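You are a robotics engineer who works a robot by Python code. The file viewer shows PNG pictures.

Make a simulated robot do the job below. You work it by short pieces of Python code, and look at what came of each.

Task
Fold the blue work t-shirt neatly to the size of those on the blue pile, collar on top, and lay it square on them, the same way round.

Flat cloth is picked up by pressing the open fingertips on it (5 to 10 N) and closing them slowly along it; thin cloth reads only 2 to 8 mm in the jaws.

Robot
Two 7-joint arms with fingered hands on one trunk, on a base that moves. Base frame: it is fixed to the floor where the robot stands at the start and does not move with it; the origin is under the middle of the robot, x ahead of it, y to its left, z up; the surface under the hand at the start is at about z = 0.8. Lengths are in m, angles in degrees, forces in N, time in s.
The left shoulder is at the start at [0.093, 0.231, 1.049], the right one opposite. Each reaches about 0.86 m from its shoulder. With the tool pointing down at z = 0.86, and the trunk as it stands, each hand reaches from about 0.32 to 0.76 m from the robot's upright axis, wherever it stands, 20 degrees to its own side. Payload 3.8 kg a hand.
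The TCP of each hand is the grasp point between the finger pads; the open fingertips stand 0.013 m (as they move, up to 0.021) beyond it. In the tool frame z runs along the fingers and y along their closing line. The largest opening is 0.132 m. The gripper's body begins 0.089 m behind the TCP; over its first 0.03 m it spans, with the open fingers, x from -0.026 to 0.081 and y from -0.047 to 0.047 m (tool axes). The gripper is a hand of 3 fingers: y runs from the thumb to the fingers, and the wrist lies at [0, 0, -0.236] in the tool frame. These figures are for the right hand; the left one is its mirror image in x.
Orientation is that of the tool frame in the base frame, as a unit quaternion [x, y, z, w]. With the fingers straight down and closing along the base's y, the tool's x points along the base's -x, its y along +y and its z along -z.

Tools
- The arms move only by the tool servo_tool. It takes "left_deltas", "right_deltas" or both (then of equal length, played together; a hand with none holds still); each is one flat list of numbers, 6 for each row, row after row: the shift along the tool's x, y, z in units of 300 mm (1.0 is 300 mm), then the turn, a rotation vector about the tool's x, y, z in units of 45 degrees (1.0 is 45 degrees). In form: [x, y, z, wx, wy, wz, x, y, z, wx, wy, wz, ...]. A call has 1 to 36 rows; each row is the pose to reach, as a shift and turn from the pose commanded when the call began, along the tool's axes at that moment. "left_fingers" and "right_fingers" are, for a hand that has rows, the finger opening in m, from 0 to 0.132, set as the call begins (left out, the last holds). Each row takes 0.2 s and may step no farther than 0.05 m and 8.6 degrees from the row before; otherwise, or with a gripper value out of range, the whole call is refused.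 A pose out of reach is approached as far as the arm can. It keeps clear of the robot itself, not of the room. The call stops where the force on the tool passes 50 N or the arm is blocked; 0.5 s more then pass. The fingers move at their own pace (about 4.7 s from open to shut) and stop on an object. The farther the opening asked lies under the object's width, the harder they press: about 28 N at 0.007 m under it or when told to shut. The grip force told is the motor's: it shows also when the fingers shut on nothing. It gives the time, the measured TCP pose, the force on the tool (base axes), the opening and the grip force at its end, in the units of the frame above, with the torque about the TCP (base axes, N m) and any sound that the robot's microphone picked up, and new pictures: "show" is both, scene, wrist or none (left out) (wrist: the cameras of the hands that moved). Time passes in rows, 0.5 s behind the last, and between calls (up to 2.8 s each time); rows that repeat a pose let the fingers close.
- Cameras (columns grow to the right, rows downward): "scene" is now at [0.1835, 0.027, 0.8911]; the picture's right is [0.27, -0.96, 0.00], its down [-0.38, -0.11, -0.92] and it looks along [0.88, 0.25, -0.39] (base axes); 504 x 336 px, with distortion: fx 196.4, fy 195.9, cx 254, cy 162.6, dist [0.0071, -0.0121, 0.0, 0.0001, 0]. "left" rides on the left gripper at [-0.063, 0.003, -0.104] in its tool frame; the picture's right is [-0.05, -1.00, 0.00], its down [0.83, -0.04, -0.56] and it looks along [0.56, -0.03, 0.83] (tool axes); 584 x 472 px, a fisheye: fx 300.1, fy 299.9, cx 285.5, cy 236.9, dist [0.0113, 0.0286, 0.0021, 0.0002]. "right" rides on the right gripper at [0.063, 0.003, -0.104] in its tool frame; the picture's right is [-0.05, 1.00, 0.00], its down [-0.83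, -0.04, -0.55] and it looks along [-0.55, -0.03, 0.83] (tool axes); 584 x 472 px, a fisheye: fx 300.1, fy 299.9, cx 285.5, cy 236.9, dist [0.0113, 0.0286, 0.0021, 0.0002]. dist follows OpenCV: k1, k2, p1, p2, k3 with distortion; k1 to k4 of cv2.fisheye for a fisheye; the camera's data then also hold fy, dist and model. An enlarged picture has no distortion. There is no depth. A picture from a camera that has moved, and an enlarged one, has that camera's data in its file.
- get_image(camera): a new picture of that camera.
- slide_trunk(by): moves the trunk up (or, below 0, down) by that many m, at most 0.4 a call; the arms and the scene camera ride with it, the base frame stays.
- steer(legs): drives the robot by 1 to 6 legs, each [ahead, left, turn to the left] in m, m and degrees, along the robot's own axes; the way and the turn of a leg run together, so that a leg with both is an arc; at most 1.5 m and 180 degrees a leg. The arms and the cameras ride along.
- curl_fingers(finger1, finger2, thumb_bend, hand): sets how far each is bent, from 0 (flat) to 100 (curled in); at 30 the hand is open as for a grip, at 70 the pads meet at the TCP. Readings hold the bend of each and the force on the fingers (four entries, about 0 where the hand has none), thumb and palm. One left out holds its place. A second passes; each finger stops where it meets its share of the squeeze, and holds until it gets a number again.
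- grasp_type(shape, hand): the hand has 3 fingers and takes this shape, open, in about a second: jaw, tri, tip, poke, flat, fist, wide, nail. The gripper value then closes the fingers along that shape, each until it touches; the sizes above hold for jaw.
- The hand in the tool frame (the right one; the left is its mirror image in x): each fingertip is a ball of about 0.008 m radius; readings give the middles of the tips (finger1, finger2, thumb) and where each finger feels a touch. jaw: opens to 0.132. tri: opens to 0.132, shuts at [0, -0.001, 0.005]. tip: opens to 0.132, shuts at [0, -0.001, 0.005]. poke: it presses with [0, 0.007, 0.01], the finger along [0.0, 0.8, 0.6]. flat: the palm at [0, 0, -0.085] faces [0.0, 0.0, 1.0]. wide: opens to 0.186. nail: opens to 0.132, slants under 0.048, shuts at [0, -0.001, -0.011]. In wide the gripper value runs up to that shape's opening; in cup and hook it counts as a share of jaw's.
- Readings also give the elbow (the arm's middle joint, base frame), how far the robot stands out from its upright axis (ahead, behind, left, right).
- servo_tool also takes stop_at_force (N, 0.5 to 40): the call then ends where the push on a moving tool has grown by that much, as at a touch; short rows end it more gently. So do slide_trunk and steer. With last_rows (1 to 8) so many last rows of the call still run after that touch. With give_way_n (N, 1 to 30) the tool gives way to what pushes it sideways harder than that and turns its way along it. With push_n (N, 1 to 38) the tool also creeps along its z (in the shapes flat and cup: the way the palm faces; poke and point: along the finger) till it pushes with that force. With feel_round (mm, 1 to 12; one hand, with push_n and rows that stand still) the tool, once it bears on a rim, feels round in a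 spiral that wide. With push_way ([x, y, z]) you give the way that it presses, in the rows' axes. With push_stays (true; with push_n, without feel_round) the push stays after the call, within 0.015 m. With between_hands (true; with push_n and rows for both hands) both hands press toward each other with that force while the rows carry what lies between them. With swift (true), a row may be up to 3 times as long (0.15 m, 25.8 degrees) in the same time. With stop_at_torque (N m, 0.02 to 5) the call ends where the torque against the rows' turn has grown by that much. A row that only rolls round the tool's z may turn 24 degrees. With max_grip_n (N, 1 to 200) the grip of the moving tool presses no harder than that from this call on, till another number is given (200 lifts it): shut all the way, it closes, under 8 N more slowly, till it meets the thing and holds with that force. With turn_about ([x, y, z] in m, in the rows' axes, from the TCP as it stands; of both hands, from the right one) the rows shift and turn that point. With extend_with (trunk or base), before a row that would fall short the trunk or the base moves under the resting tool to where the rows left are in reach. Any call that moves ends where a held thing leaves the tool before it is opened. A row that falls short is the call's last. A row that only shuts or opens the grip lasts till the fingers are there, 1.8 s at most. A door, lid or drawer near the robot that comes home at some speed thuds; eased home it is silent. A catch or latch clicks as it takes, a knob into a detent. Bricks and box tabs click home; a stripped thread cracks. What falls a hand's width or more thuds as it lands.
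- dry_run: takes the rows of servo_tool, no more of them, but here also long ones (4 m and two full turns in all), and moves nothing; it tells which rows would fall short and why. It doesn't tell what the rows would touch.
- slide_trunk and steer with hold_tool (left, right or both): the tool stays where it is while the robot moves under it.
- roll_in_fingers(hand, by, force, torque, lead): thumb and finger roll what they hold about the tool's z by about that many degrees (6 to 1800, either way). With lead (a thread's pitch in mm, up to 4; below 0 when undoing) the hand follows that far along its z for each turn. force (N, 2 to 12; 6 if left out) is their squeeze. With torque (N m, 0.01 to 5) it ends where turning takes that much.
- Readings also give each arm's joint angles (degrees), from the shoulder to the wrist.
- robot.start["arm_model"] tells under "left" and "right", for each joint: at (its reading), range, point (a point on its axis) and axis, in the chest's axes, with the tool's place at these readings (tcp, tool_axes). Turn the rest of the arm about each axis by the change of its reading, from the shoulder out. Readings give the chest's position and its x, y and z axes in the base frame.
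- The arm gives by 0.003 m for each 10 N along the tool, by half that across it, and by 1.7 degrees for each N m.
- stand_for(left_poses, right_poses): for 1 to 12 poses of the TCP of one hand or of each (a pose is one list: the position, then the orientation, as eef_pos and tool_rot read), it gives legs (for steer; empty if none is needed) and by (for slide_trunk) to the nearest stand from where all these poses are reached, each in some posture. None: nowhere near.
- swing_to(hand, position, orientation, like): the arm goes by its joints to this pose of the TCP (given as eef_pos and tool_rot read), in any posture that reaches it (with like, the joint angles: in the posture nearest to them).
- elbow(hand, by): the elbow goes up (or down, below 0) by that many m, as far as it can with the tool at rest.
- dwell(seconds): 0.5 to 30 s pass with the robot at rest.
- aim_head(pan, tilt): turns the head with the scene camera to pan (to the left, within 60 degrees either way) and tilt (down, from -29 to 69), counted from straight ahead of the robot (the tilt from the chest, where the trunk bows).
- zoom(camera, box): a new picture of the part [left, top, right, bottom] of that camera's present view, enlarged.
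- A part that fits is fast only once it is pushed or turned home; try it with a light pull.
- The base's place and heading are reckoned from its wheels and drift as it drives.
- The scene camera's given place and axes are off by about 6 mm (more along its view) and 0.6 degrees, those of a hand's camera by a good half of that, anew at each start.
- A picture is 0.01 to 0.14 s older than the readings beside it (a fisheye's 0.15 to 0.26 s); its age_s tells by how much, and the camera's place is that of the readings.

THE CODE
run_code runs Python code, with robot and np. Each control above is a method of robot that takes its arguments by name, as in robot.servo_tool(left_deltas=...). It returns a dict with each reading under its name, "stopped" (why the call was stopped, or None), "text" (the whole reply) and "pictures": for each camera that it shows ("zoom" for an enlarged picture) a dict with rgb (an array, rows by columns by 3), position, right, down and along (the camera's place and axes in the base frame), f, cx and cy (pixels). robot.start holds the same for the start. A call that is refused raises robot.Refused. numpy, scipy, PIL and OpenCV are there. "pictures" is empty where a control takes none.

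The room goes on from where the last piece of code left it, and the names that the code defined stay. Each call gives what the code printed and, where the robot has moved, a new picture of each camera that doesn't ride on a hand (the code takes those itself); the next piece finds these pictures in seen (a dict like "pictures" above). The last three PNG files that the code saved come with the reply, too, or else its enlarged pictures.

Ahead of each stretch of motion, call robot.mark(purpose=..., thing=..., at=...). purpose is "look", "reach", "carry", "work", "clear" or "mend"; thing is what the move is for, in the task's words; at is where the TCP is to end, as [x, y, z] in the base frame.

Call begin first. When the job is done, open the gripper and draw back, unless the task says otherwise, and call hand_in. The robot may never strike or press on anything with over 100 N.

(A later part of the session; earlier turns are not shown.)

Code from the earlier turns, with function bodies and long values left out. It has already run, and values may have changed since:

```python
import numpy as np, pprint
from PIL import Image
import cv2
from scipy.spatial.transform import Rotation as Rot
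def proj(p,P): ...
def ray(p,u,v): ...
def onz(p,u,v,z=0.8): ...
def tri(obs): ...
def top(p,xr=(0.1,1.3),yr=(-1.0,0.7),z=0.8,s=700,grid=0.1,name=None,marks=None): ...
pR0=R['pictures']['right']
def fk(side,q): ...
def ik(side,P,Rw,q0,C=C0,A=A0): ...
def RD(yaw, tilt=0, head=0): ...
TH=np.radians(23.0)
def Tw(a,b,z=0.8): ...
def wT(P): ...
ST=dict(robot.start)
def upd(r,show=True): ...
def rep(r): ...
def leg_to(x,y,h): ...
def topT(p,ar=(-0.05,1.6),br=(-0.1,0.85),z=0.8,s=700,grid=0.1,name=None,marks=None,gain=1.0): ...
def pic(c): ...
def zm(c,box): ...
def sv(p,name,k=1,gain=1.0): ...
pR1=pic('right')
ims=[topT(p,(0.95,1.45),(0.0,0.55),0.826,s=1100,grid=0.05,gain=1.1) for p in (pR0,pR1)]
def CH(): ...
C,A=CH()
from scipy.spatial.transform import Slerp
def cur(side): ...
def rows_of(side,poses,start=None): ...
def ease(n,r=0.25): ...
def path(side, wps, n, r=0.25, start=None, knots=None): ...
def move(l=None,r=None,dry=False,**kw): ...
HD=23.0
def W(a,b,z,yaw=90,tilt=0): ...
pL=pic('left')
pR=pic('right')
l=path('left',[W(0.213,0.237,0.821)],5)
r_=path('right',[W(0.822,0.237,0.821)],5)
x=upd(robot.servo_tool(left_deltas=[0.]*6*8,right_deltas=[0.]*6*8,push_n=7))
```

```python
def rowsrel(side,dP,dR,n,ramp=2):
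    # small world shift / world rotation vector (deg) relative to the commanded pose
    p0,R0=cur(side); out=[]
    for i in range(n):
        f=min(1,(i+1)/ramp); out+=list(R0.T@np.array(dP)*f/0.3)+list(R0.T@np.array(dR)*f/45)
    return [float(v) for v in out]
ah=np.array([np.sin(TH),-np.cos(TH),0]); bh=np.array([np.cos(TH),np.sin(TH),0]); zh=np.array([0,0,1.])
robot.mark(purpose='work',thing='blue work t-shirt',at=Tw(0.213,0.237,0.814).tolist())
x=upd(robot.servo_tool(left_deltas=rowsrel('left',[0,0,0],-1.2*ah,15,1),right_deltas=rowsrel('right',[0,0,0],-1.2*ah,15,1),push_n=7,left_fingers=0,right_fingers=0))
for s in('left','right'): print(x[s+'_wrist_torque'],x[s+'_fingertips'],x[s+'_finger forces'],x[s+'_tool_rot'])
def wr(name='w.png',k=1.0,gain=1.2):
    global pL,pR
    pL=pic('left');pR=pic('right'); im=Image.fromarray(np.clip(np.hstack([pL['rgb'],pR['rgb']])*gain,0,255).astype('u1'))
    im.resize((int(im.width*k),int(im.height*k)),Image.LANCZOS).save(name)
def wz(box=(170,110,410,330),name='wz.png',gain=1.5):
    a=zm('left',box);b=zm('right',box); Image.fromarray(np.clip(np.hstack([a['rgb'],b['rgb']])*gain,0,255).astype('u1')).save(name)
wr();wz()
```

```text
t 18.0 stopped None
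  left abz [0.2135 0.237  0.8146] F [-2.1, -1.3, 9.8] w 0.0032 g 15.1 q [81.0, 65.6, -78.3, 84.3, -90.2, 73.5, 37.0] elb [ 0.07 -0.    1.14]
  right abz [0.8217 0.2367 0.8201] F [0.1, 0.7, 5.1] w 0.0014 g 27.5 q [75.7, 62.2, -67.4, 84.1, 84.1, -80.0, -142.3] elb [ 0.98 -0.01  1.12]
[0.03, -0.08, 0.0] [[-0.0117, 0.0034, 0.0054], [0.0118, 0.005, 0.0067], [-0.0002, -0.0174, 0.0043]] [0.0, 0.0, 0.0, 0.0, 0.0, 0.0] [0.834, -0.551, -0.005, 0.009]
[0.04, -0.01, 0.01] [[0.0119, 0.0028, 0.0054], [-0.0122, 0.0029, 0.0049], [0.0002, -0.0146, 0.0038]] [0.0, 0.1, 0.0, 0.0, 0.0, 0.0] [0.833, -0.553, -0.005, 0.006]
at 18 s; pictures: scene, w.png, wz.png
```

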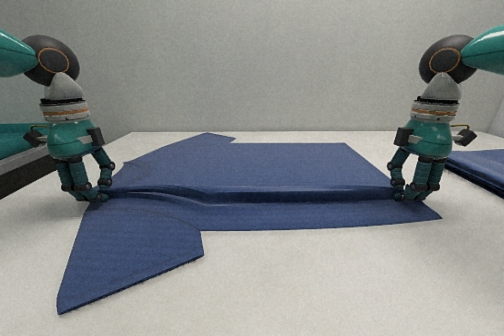

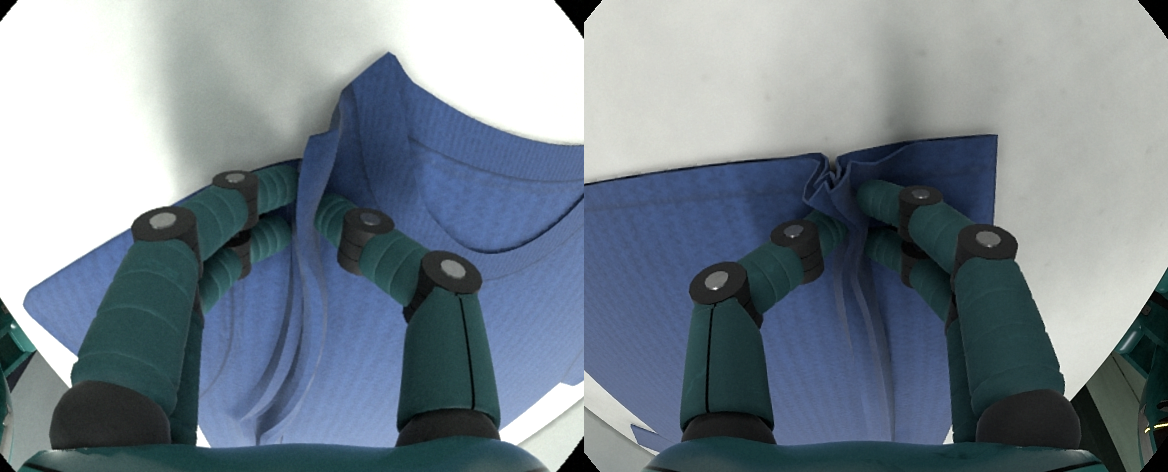

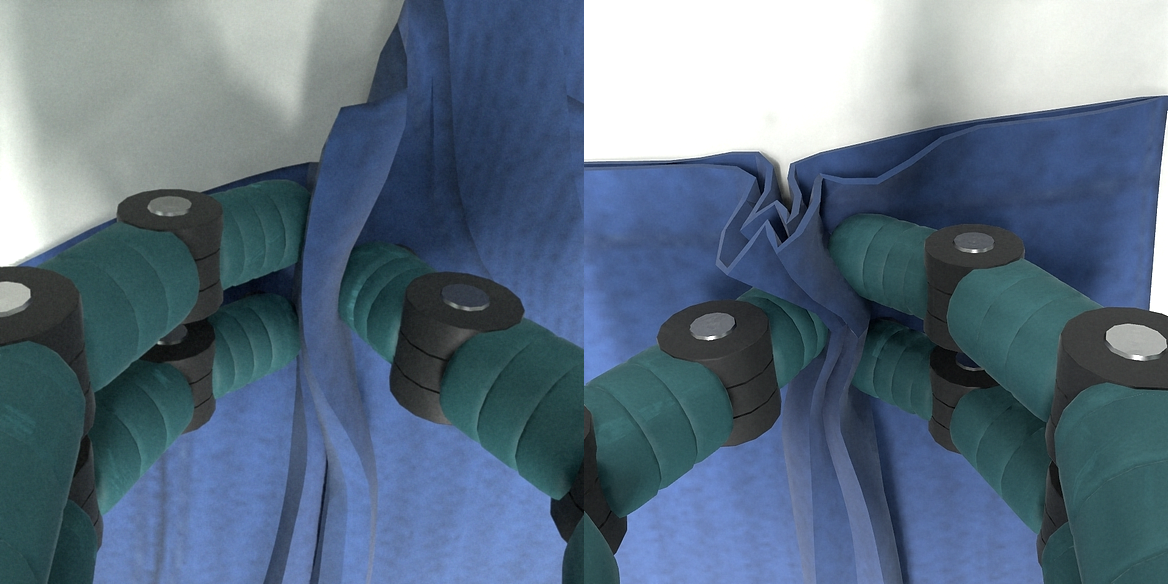

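```python
DZ={'left':-0.003,'right':0.003}   # told z minus true z, from the touch
def WW(side,a,b,z,yaw=90,tilt=0): return W(a,b,z+DZ[side],yaw,tilt)
robot.mark(purpose='work',thing='blue work t-shirt',at=Tw(0.21,0.34,1.06).tolist())
l=path('left',[WW('left',0.211,0.245,0.86),WW('left',0.210,0.34,1.06,90,10)],18); r_=path('right',[WW('right',0.824,0.245,0.86),WW('right',0.825,0.34,1.06,90,10)],18)
x=move(l,r_); wr()
```

```text
t 22.6 stopped None
  left abz [0.2096 0.3402 1.0525] F [-0.1, -1.1, -0.7] w 0.0026 g 27.7 q [103.0, 63.1, -70.0, 65.5, -87.8, 91.5, 26.1] elb [0.11 0.03 1.23]
  right abz [0.8241 0.3417 1.0591] F [-0.5, 1.0, -0.9] w 0.0023 g 28.2 q [100.4, 58.4, -61.0, 62.8, 86.1, -96.4, -154.4] elb [0.93 0.03 1.22]
at 23 s; pictures: scene, w.png
```

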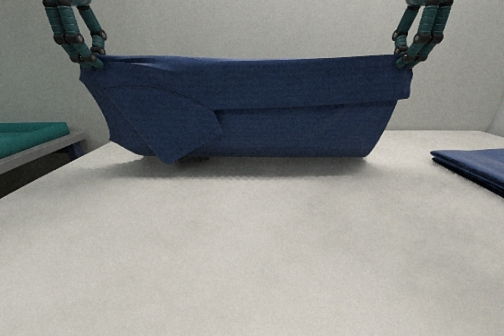

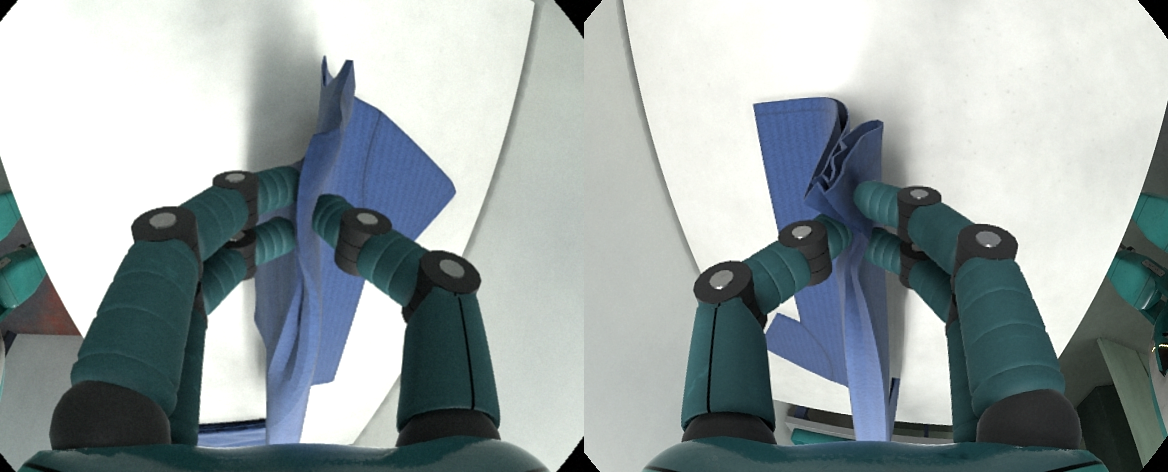

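```python
z=zm('scene',(60,30,280,190)); sv(z,'z0.png',2,1.8)
z2=zm('scene',(260,30,440,190)); sv(z2,'z1.png',2,1.8)
Image.fromarray(np.hstack([topT(pL,(0.05,0.55),(0.2,0.75),0.803,s=1100,grid=0.05),topT(pR,(0.4,0.9),(0.2,0.75),0.803,s=1100,grid=0.05)])).save('t.png')
def onb(p,u,v,b):
    d=ray(p,u,v);o=np.asarray(p['position']); t=(b-wT(o)[1])/(d@bh); return wT(o+t*d)
pS=seen['scene']
for uv in((171,165),(221,138),(215,110),(410,98),(250,59),(300,103)): print(uv,np.round(onb(pS,*uv,0.33),3))
```

```text
(171, 165) [0.333 0.33  0.832]
(221, 138) [0.454 0.33  0.897]
(215, 110) [0.446 0.33  0.958]
(410, 98) [0.846 0.33  0.982]
(250, 59) [0.52  0.33  1.052]
(300, 103) [0.621 0.33  0.972]
at 23 s; pictures: z0.png, z1.png, t.png
```

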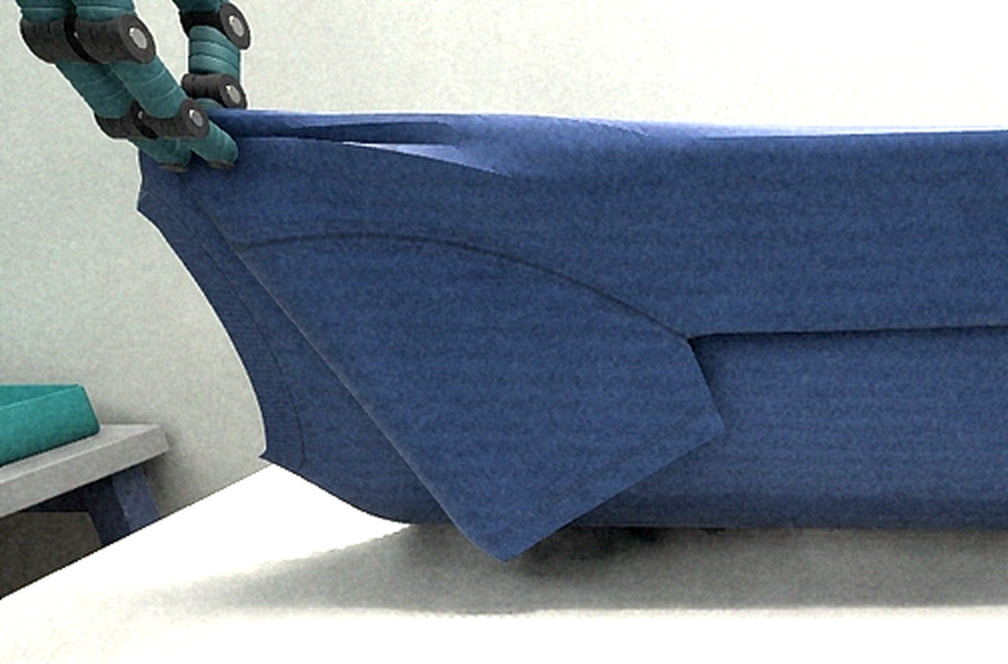

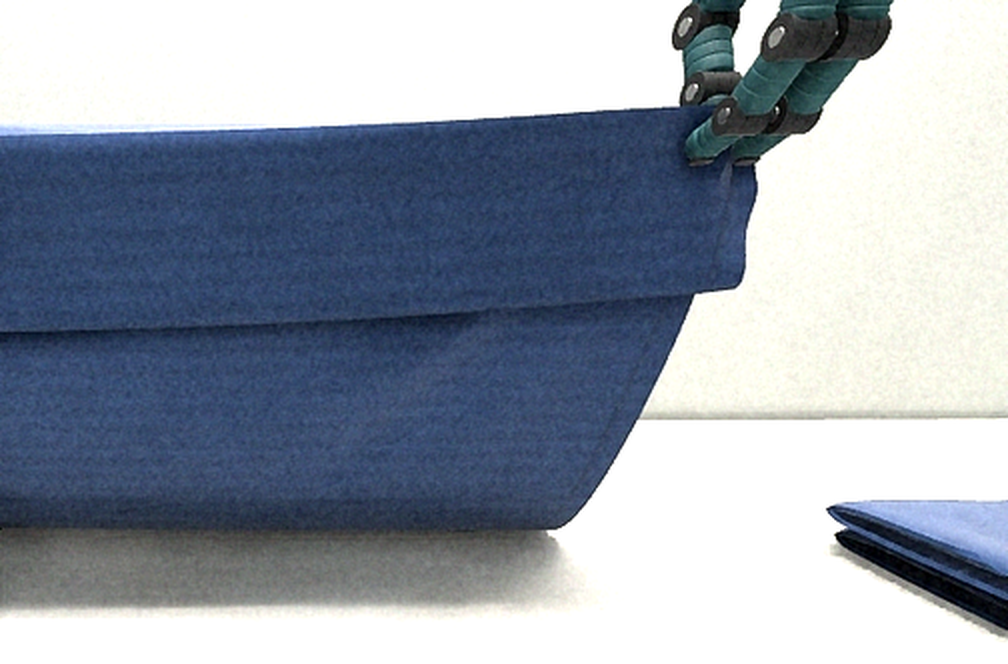

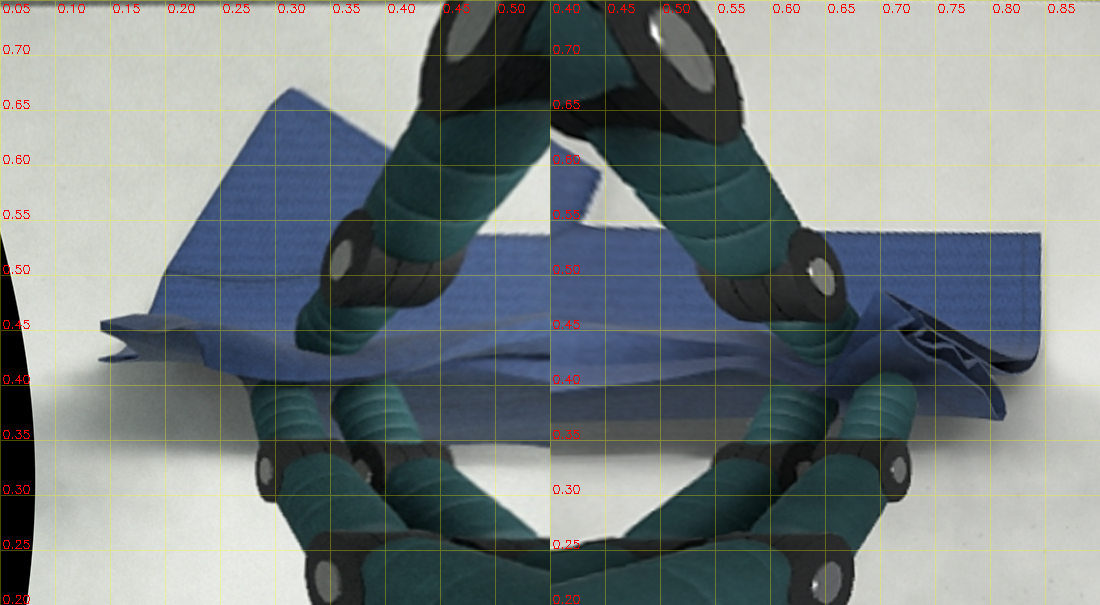

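```python
robot.mark(purpose='work',thing='blue work t-shirt',at=Tw(0.21,0.115,0.83).tolist())
def lay(side,a): return path(side,[WW(side,a,0.305,1.015,90,12),WW(side,a,0.165,0.875,90,20),WW(side,a,0.115,0.832,90,22)],24,r=0.2)
l=lay('left',0.210); r_=lay('right',0.825)
move(l,r_,dry=True)
x=move(l,r_); wr(); wz()
```

```text
every row is in reach
left fingertips at the last pose, as now bent (base frame): [[0.327, 0.29, 0.822], [0.336, 0.268, 0.823], [0.347, 0.286, 0.831]]
right fingertips at the last pose, as now bent (base frame): [[0.577, -0.297, 0.829], [0.566, -0.276, 0.829], [0.584, -0.281, 0.836]]
t 28.1 stopped None
  left abz [0.211  0.1164 0.8282] F [-0.2, -0.6, -0.6] w 0.0026 g 27.8 q [69.2, 91.1, -80.1, 134.1, -130.2, 57.1, 76.1] elb [-0.01 -0.11  1.18]
  right abz [0.825  0.1152 0.8337] F [0.0, 0.7, -0.1] w 0.0023 g 28.2 q [59.0, 87.6, -65.5, 134.1, 51.7, -63.1, -107.5] elb [ 1.06 -0.12  1.15]
at 29 s; pictures: scene, w.png, wz.png
```

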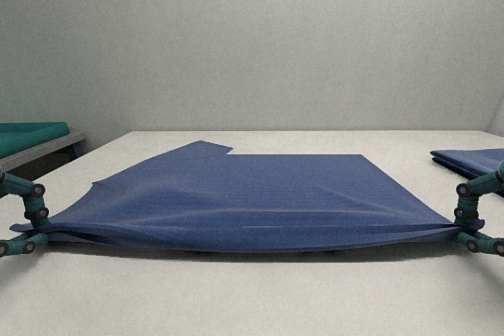

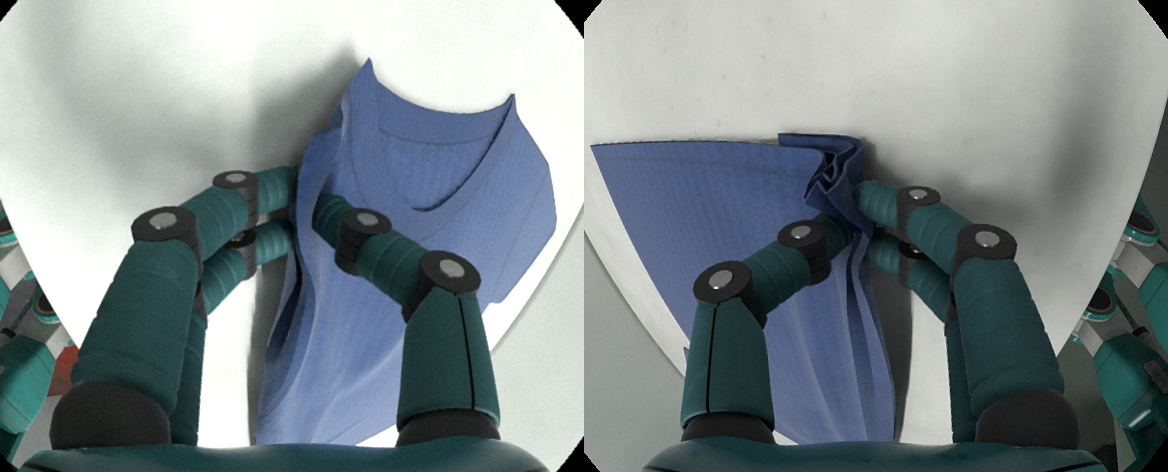

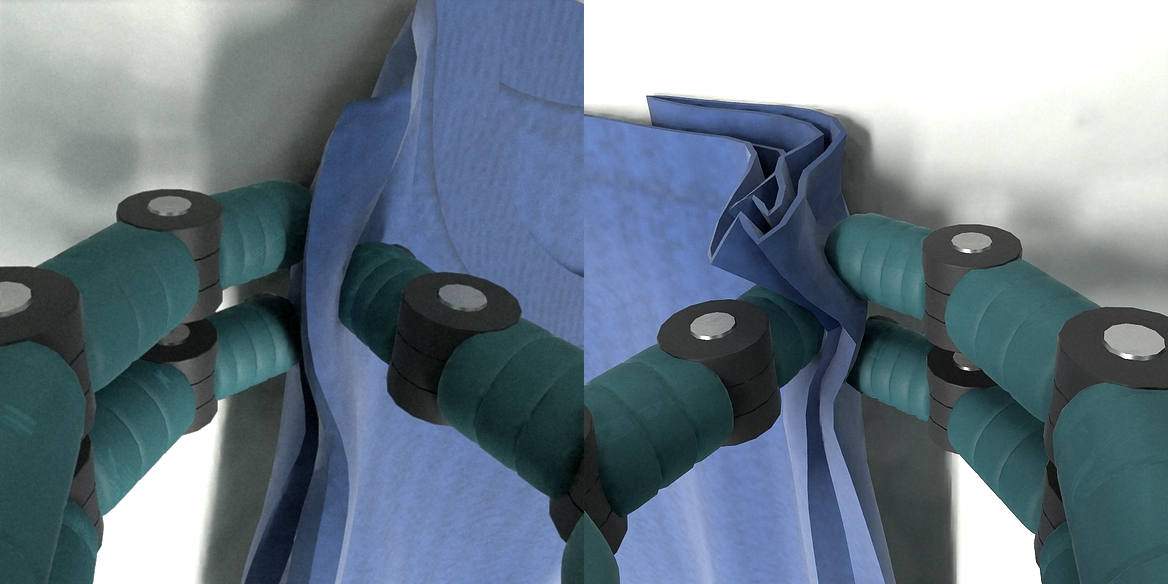

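```python
robot.mark(purpose='clear',thing='blue work t-shirt',at=Tw(0.21,0.09,0.90).tolist())
def rel(side,a): return path(side,[WW(side,a,0.092,0.834,90,20),WW(side,a,0.085,0.85,90,15),WW(side,a,0.11,0.92,90,5)],16,r=0.05,knots=[0,0.55,0.7,1])
x=move(rel('left',0.210),rel('right',0.825),left_fingers=0.05,right_fingers=0.05); wr()
Image.fromarray(np.hstack([topT(pL,(0.1,0.5),(0.0,0.55),0.805,s=1400,grid=0.05,gain=1.3),topT(pR,(0.5,0.9),(0.0,0.55),0.805,s=1400,grid=0.05,gain=1.3)])).save('t.png')
wz((150,60,450,330))
```

```text
t 32.2 stopped None
  left abz [0.2097 0.1094 0.9175] F [-0.1, 0.2, 0.0] w 0.0496 g 0.0 q [82.7, 92.3, -72.7, 125.8, -90.4, 74.0, 54.6] elb [-0.01 -0.11  1.22]
  right abz [0.8251 0.1099 0.9233] F [0.1, -0.2, 0.0] w 0.0505 g 0.1 q [75.3, 88.2, -61.2, 124.9, 89.0, -79.5, -124.4] elb [ 1.05 -0.1   1.2 ]
at 32 s; pictures: scene, w.png, t.png, wz.png
```

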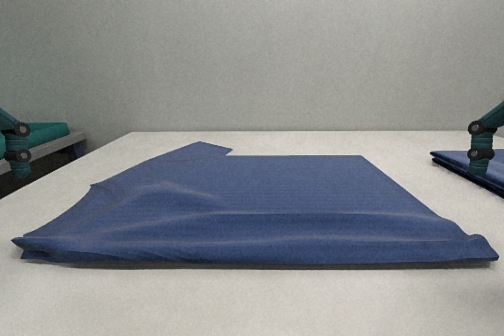

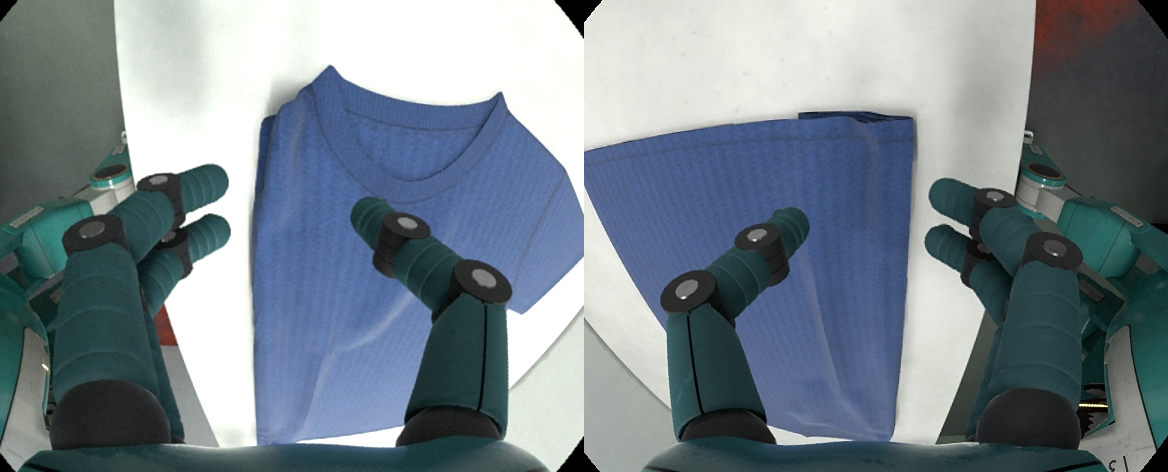

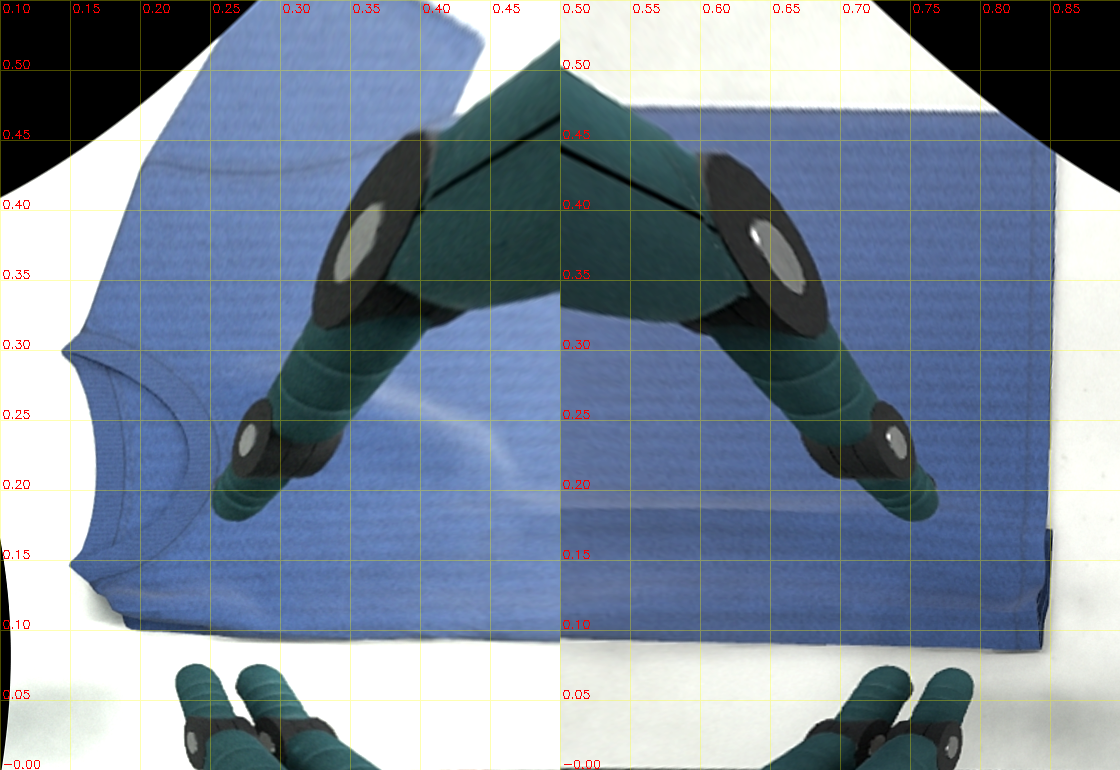

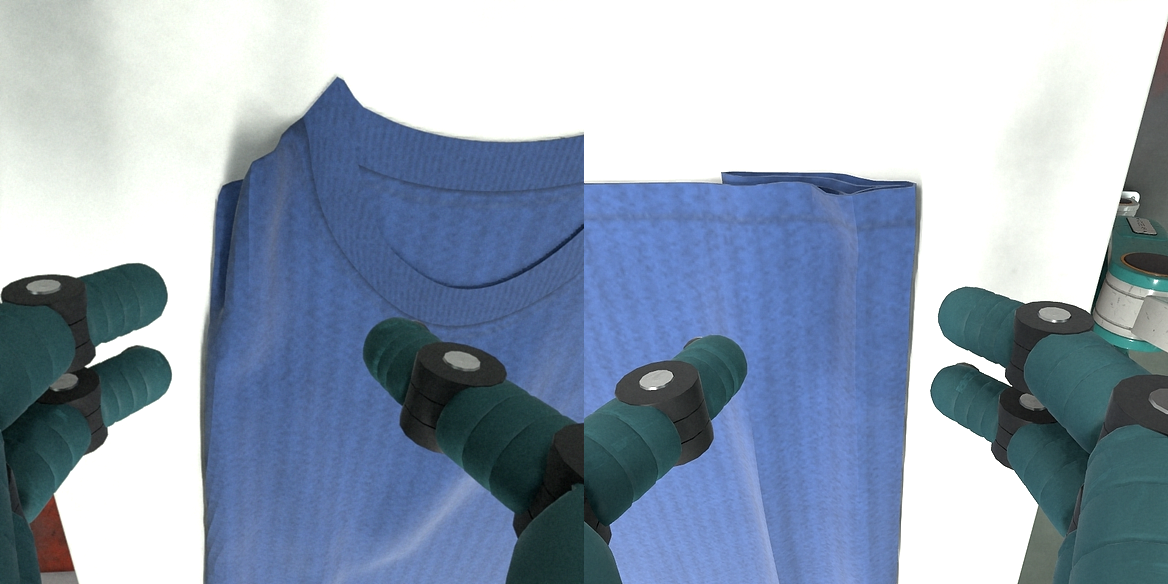

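```python
a=zm('left',(235,55,345,185));b=zm('right',(200,70,345,170))
Image.fromarray(np.clip(a['rgb']*1.6,0,255).astype('u1')).save('z0.png')
sv(b,'z1.png',1.7,1.6)
c=zm('scene',(0,200,150,290));d=zm('scene',(384,200,504,290))
Image.fromarray(np.clip(np.vstack([c['rgb'],d['rgb']])*1.9,0,255).astype('u1')).resize((1008,2*(c['rgb'].shape[0]+d['rgb'].shape[0]))).save('z2.png')
```

```text
at 32 s; pictures: z0.png, z1.png, z2.png
```

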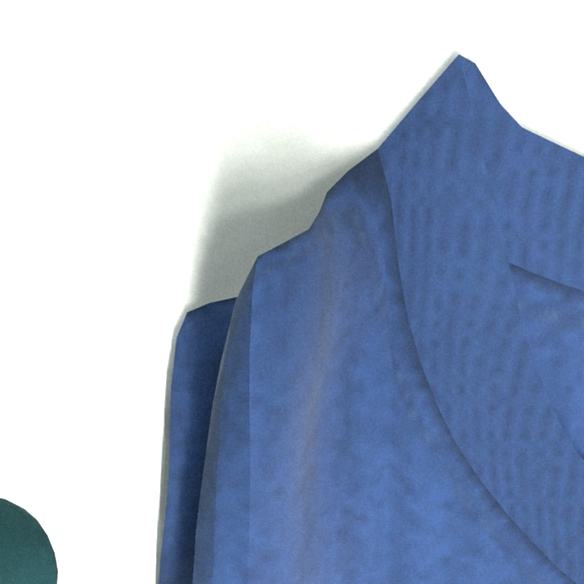

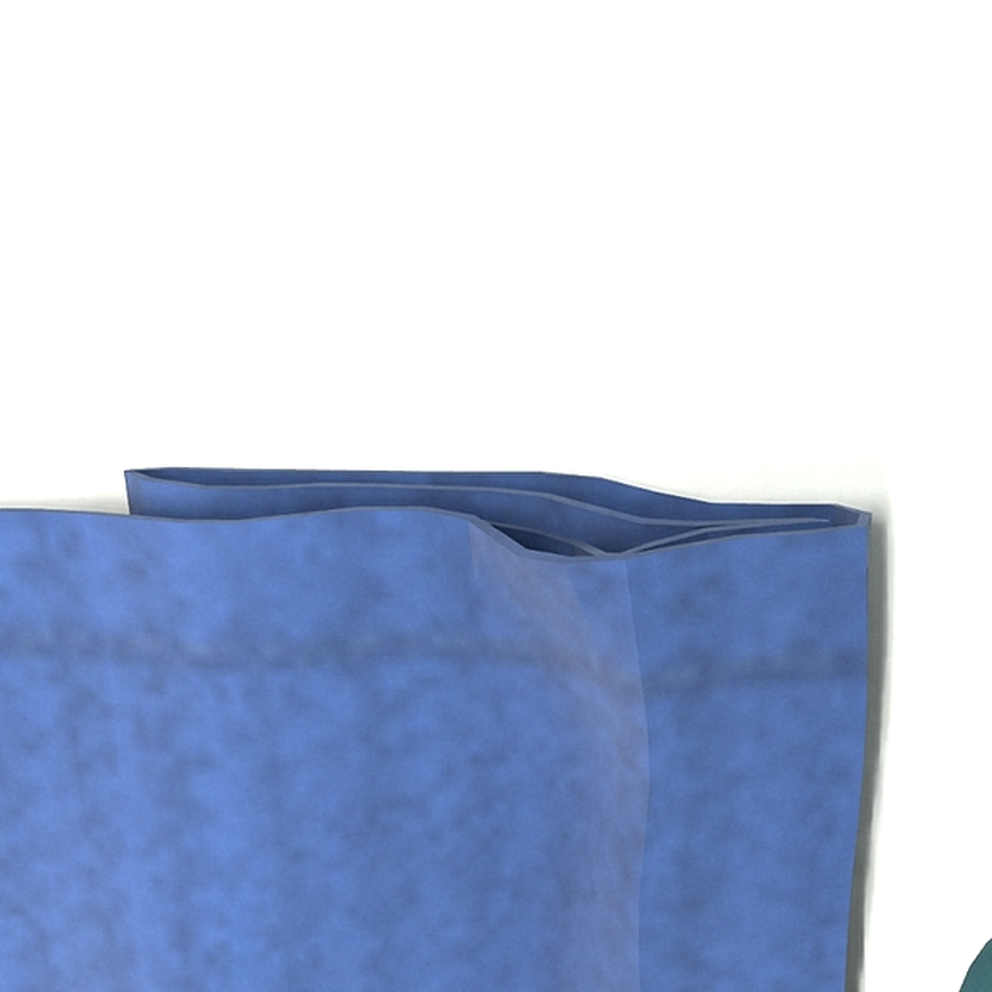

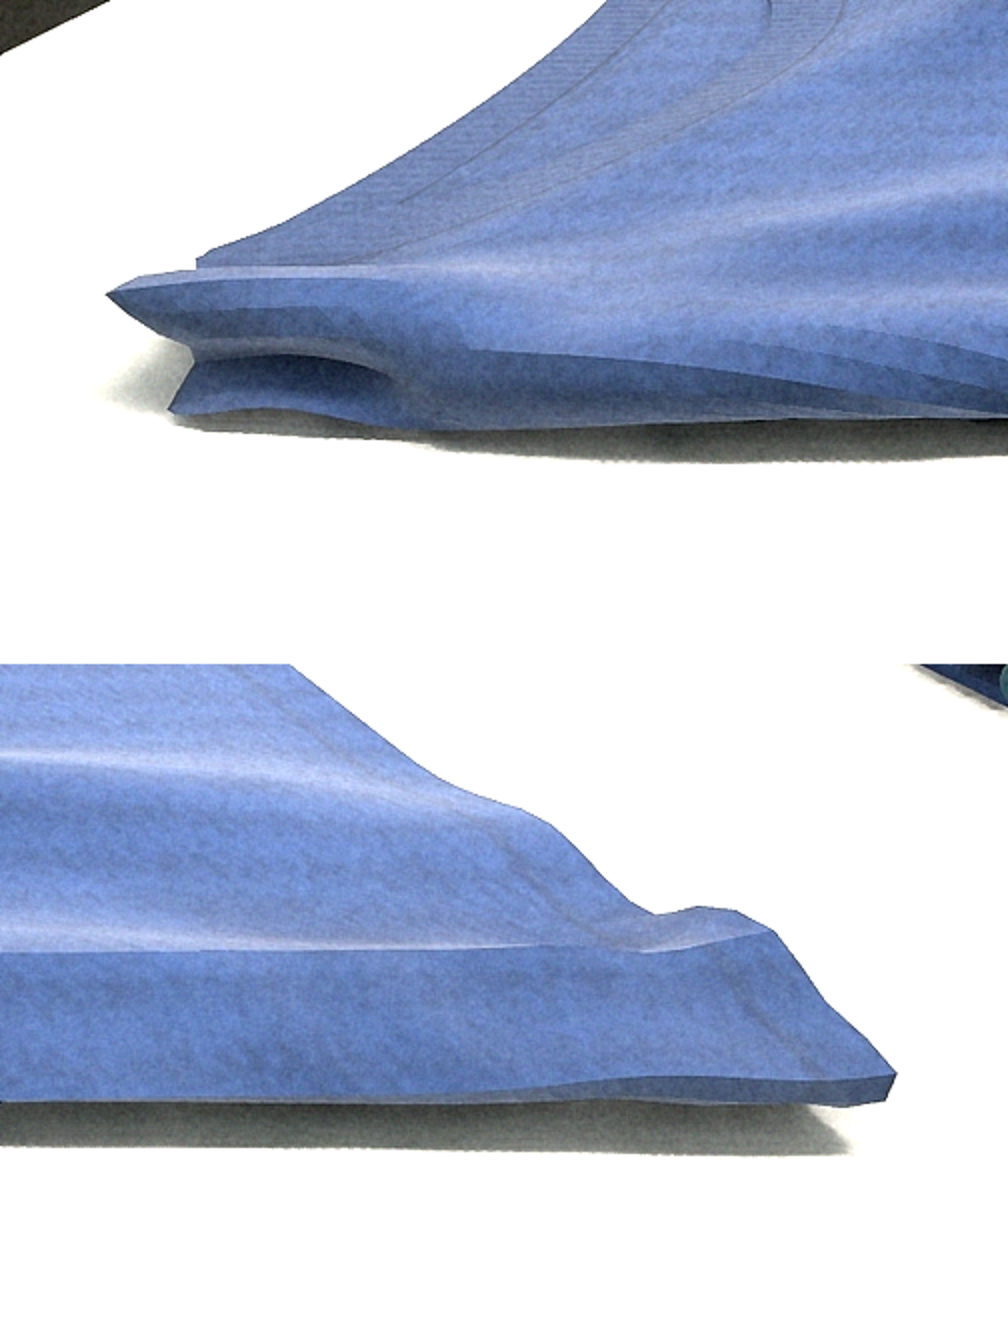

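```python
a=zm('left',(0,110,150,420));b=zm('right',(420,110,584,420))
def draw(p,name,k=1.6):
    im=np.clip(p['rgb']*1.3,0,255).astype('u1').copy()
    for bb,c in((0,(255,0,0)),(-0.06,(255,255,0)),(-0.12,(255,0,255))):
        for aa in np.arange(0.36,0.70,0.02):
            u,v,ok=proj(p,Tw(aa,bb,0.78)); cv2.circle(im,(int(u),int(v)),2,c,-1)
    return im
Image.fromarray(np.hstack([draw(a,''),draw(b,'')])).save('z0.png')
print(wT(np.r_[ST['robot x, y, heading'][:2],0]))
C,A=CH(); C2=C+0.06*bh
for side,a_ in(('left',0.215),('right',0.822)):
    q=np.array(ST[side+'_joint angles'])
    for b_,z,t in((0.372,0.86,0),(0.372,0.815,0),(0.25,0.94,0),(0.135,1.045,0),(0.25,0.94,-5),(0.378,0.83,-15),(0.40,0.835,-10)):
        q,e,ea=ik(side,Tw(a_,b_,z),RD(90,t,23),q,C2,A); print(side,b_,z,t,np.round(q),round(e,1),round(ea,1))
```

```text
[ 0.5198036  -0.29103969  0.        ]
left 0.372 0.86 0 [ 87.  57. -76.  64. -88.  80.  26.] 0.0 0.0
left 0.372 0.815 0 [ 84.  54. -76.  61. -89.  76.  25.] 0.0 0.0
left 0.25 0.94 0 [ 89.  79. -72. 103. -84.  84.  44.] 0.0 0.0
left 0.135 1.045 0 [ 97.  97. -65. 125. -70.  92.  53.] 0.0 0.0
left 0.25 0.94 -5 [ 90.  76. -73.  98. -81.  88.  42.] 0.0 0.0
left 0.378 0.83 -15 [ 92.  30. -83.  11. -80.  93.  -1.] 2.8 0.9
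left 0.4 0.835 -10 [ 93.  31. -83.  11. -80.  89.  -1.] 2.9 1.0
right 0.372 0.86 0 [  85.   53.  -68.   62.   86.  -84. -154.] 0.0 0.0
right 0.372 0.815 0 [  82.   50.  -69.   59.   85.  -80. -155.] 0.0 0.0
right 0.25 0.94 0 [  84.   75.  -64.  102.   93.  -89. -135.] 0.0 0.0
right 0.135 1.045 0 [  91.   93.  -56.  124.  109.  -95. -125.] 0.0 0.0
right 0.25 0.94 -5 [  86.   73.  -66.   97.   96.  -92. -137.] 0.0 0.0
right 0.378 0.83 -15 [  89.   37.  -72.   30.   90.  -93. -169.] 7.7 2.8
right 0.4 0.835 -10 [  90.   37.  -73.   30.   90.  -88. -169.] 7.8 2.8
at 32 s; pictures: z0.png
```

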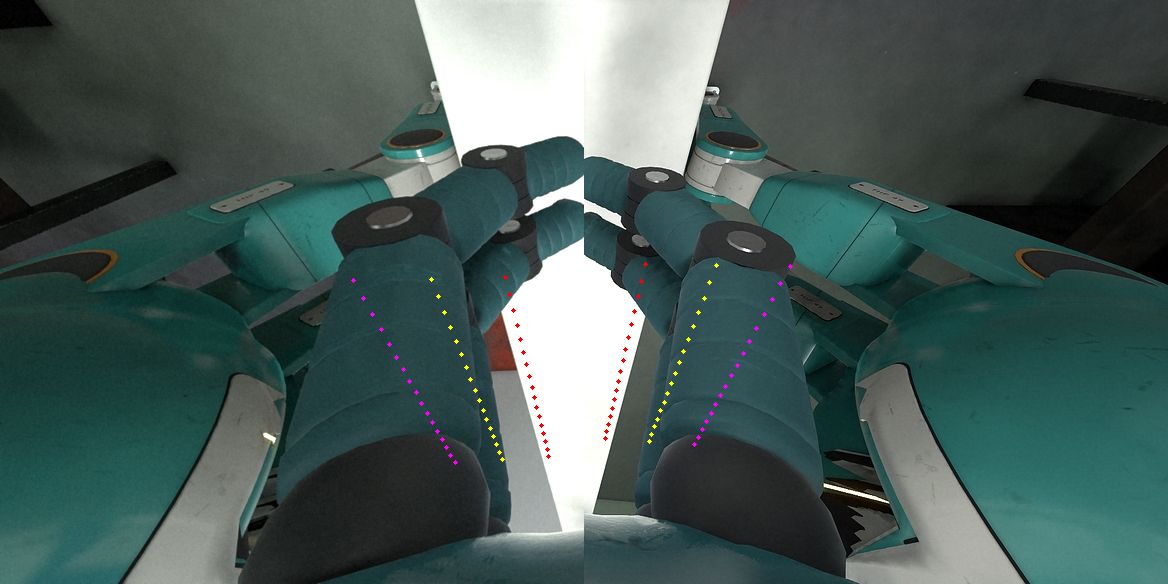

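```python
robot.mark(purpose='reach',thing='blue work t-shirt',at=Tw(0.212,0.372,0.815).tolist())
x=upd(robot.steer(legs=[[0.08,0,0]])); print(x['robot x, y, heading'])
l=path('left',[WW('left',0.212,0.33,0.89,90,0),WW('left',0.212,0.372,0.86,90,-1.2)],8); r_=path('right',[WW('right',0.824,0.33,0.89,90,0),WW('right',0.824,0.372,0.86,90,-1.2)],8)
x=move(l,r_); wr()
Image.fromarray(np.hstack([topT(pL,(0.1,0.38),(0.05,0.6),0.803,s=1800,grid=0.05,gain=1.3,marks=[(0.212,0.372)]),topT(pR,(0.62,0.9),(0.05,0.6),0.803,s=1800,grid=0.05,gain=1.3,marks=[(0.824,0.372)])])).save('t.png')
```

```text
t 33.6 stopped None
  left abz [0.2109 0.1897 0.9165] F [-0.3, -0.1, 0.1] w 0.0496 g 0.1 q [82.6, 92.3, -72.7, 125.9, -90.5, 74.0, 54.7] elb [-0.01 -0.03  1.22]
  right abz [0.826  0.1897 0.9226] F [0.3, 0.1, 0.0] w 0.0505 g 0.0 q [75.3, 88.2, -61.3, 124.9, 88.9, -79.5, -124.4] elb [ 1.05 -0.02  1.2 ]
[0.1528, -0.1357, 22.4]
t 35.6 stopped None
  left abz [0.2125 0.3718 0.8579] F [0.2, 0.2, 0.1] w 0.0496 g 0.0 q [85.5, 59.4, -74.2, 69.4, -88.8, 81.1, 28.7] elb [0.1  0.11 1.15]
  right abz [0.8241 0.3716 0.8639] F [-0.1, 0.0, 0.0] w 0.0505 g 0.0 q [83.4, 55.9, -67.0, 68.1, 86.5, -85.6, -150.8] elb [0.94 0.1  1.13]
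at 36 s; pictures: scene, w.png, t.png
```

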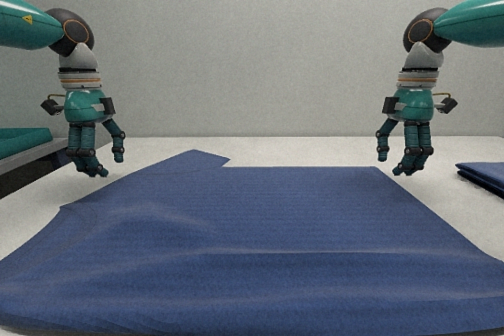

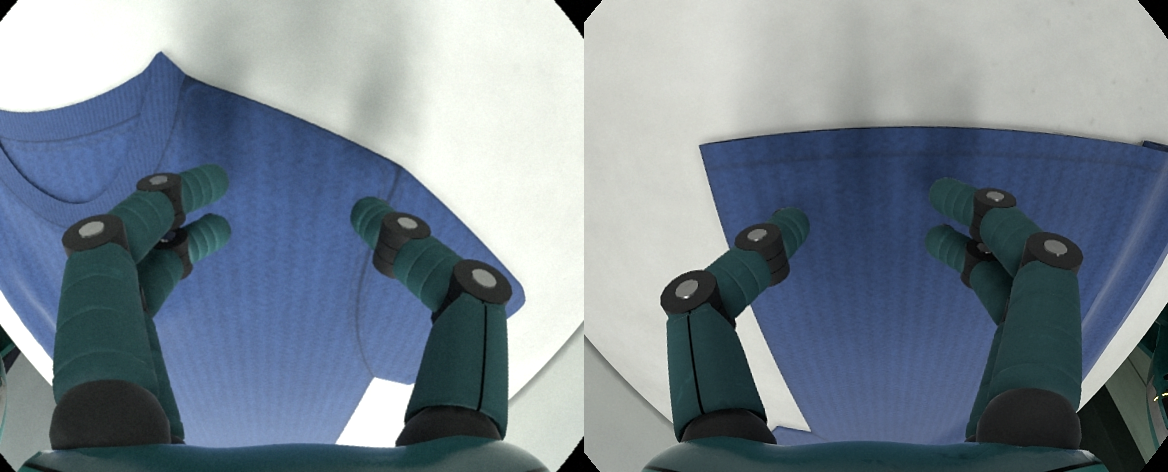

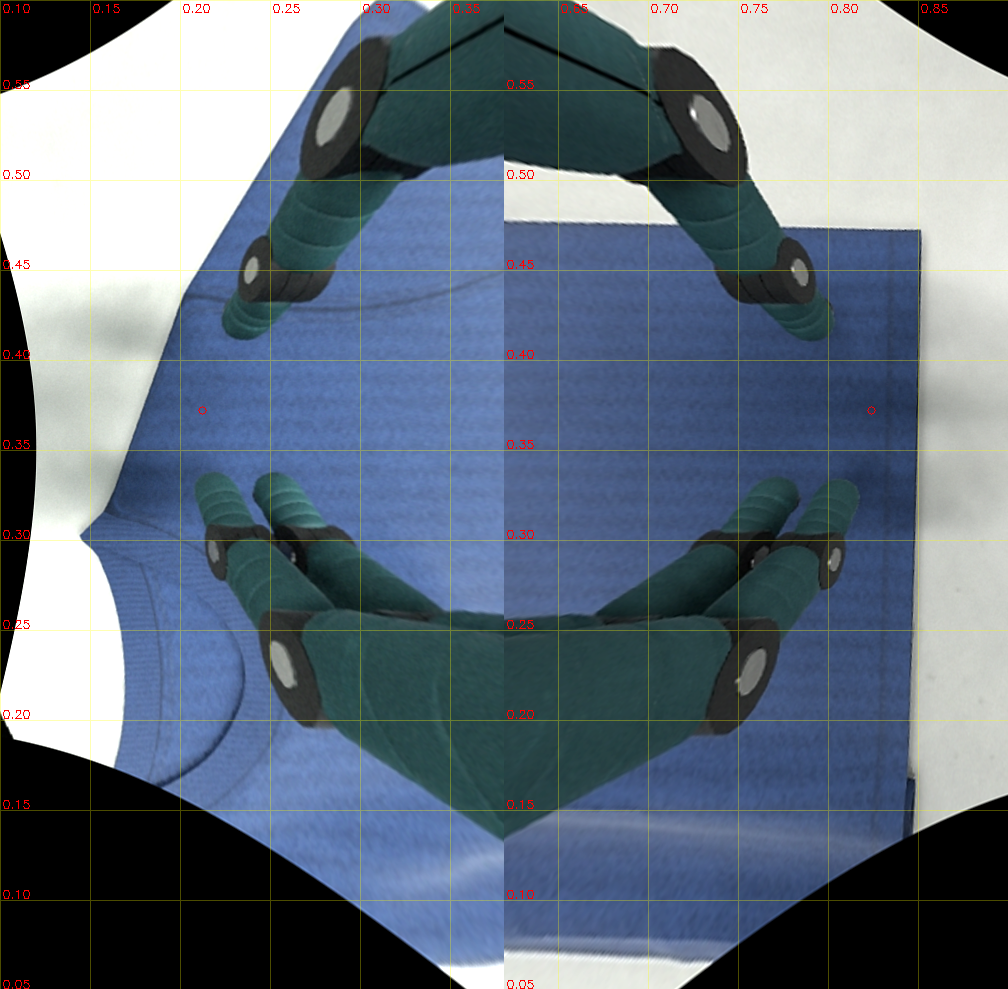

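```python
l=path('left',[W(0.211,0.370,0.8175,90,-1.2)],5); r_=path('right',[W(0.822,0.368,0.8235,90,-1.2)],5)
x=move(l,r_)
x=upd(robot.servo_tool(left_deltas=[0.]*6*6,right_deltas=[0.]*6*6,push_n=7))
for s in('left','right'): print(np.dot(x[s+'_wrist_torque'],ah),np.dot(x[s+'_wrist_torque'],bh))
if min(x['left_force'][2],x['right_force'][2])>3.5:
    robot.mark(purpose='work',thing='blue work t-shirt',at=Tw(0.211,0.370,0.814).tolist())
    x=upd(robot.servo_tool(left_deltas=[0.]*6*11,right_deltas=[0.]*6*11,push_n=7,left_fingers=0,right_fingers=0))
    for s in('left','right'): print(x[s+'_fingertips'])
wr();wz()
```

```text
t 36.9 stopped None
  left abz [0.2115 0.3698 0.8174] F [0.0, -0.1, 0.1] w 0.0496 g 0.1 q [82.2, 57.1, -74.8, 66.6, -89.7, 77.6, 27.3] elb [0.1  0.11 1.12]
  right abz [0.8227 0.368  0.8231] F [0.0, -0.2, 0.3] w 0.0505 g 0.0 q [79.9, 54.1, -67.5, 67.2, 84.5, -81.9, -151.2] elb [0.94 0.1  1.11]
t 38.6 stopped None
  left abz [0.2115 0.3701 0.8141] F [-1.1, 0.2, 9.0] w 0.049 g 0.0 q [81.8, 56.9, -74.8, 66.4, -90.1, 77.0, 27.3] elb [0.1  0.11 1.12]
  right abz [0.8213 0.3687 0.8191] F [0.4, -0.5, 6.3] w 0.0508 g 0.0 q [79.6, 53.6, -67.5, 66.8, 84.1, -81.3, -151.3] elb [0.94 0.1  1.11]
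0.15761228444232975 -0.012584426600769041
0.12999713883875652 -0.0008624927460908293
t 43.5 stopped None
  left abz [0.2118 0.3698 0.814 ] F [0.7, 0.2, 6.7] w 0.0003 g 28.1 q [81.8, 56.9, -74.8, 66.5, -90.1, 77.0, 27.4] elb [0.1  0.11 1.12]
  right abz [0.821  0.3685 0.8193] F [-1.2, 0.4, 7.1] w 0.0 g 28.3 q [79.6, 53.6, -67.4, 66.6, 84.2, -81.4, -151.5] elb [0.94 0.1  1.11]
[[-0.0114, 0.0049, 0.0048], [0.0118, 0.0062, 0.0045], [-0.0002, -0.0105, 0.0039]]
[[0.0116, 0.0034, 0.005], [-0.0126, 0.0042, 0.0052], [0.0003, -0.0088, 0.0035]]
at 44 s; pictures: scene, w.png, wz.png
```

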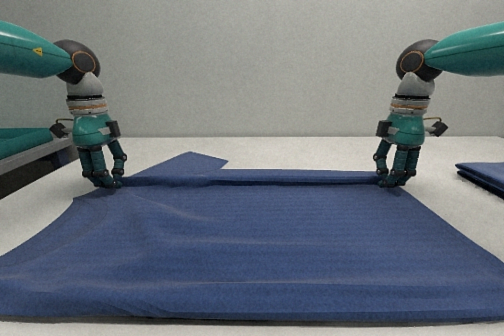

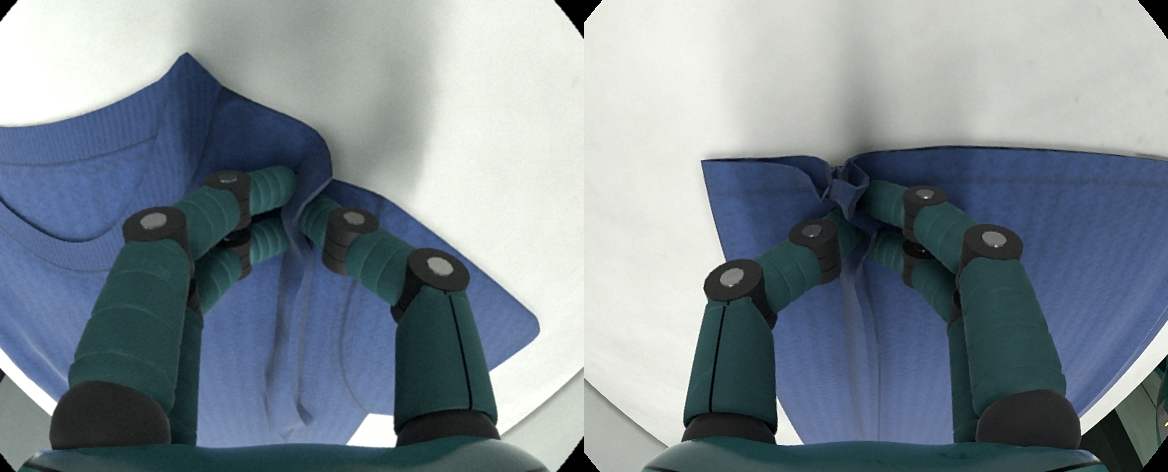

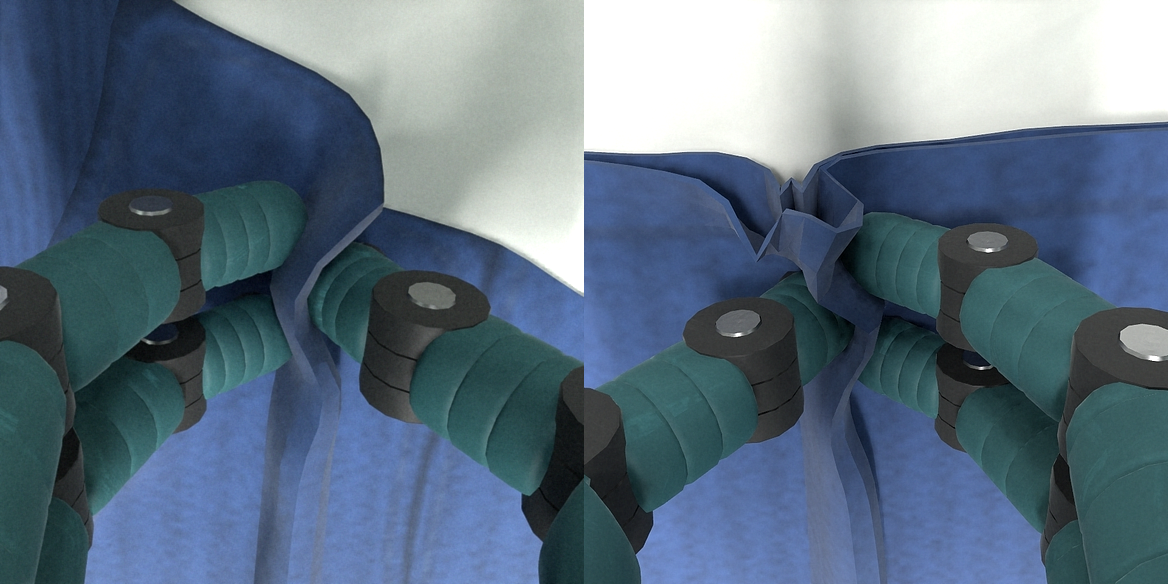

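```python
pS=seen['scene']
for uv in((60,317),(150,318),(250,319),(350,319),(450,319)): print(uv,np.round(wT(onz(pS,*uv,0.805)),3))
robot.mark(purpose='work',thing='blue work t-shirt',at=Tw(0.21,0.15,1.045).tolist())
l=path('left',[WW('left',0.209,0.335,0.875,90,0)],7); r_=path('right',[WW('right',0.823,0.333,0.875,90,0)],7)
x=move(l,r_); wr(); wz((150,60,450,330))
```

```text
(60, 317) [0.326 0.106 0.805]
(150, 318) [0.419 0.107 0.805]
(250, 319) [0.521 0.106 0.805]
(350, 319) [0.623 0.104 0.805]
(450, 319) [0.726 0.101 0.805]
t 45.3 stopped None
  left abz [0.2079 0.3355 0.8679] F [0.4, -0.9, 0.0] w 0.0 g 28.6 q [83.4, 67.2, -72.9, 83.2, -89.2, 79.9, 35.1] elb [0.06 0.08 1.16]
  right abz [0.8237 0.3328 0.8755] F [-0.2, 0.6, 0.0] w 0.0 g 28.1 q [80.1, 63.2, -64.3, 83.0, 86.3, -85.8, -143.7] elb [0.98 0.08 1.14]
at 46 s; pictures: scene, w.png, wz.png
```

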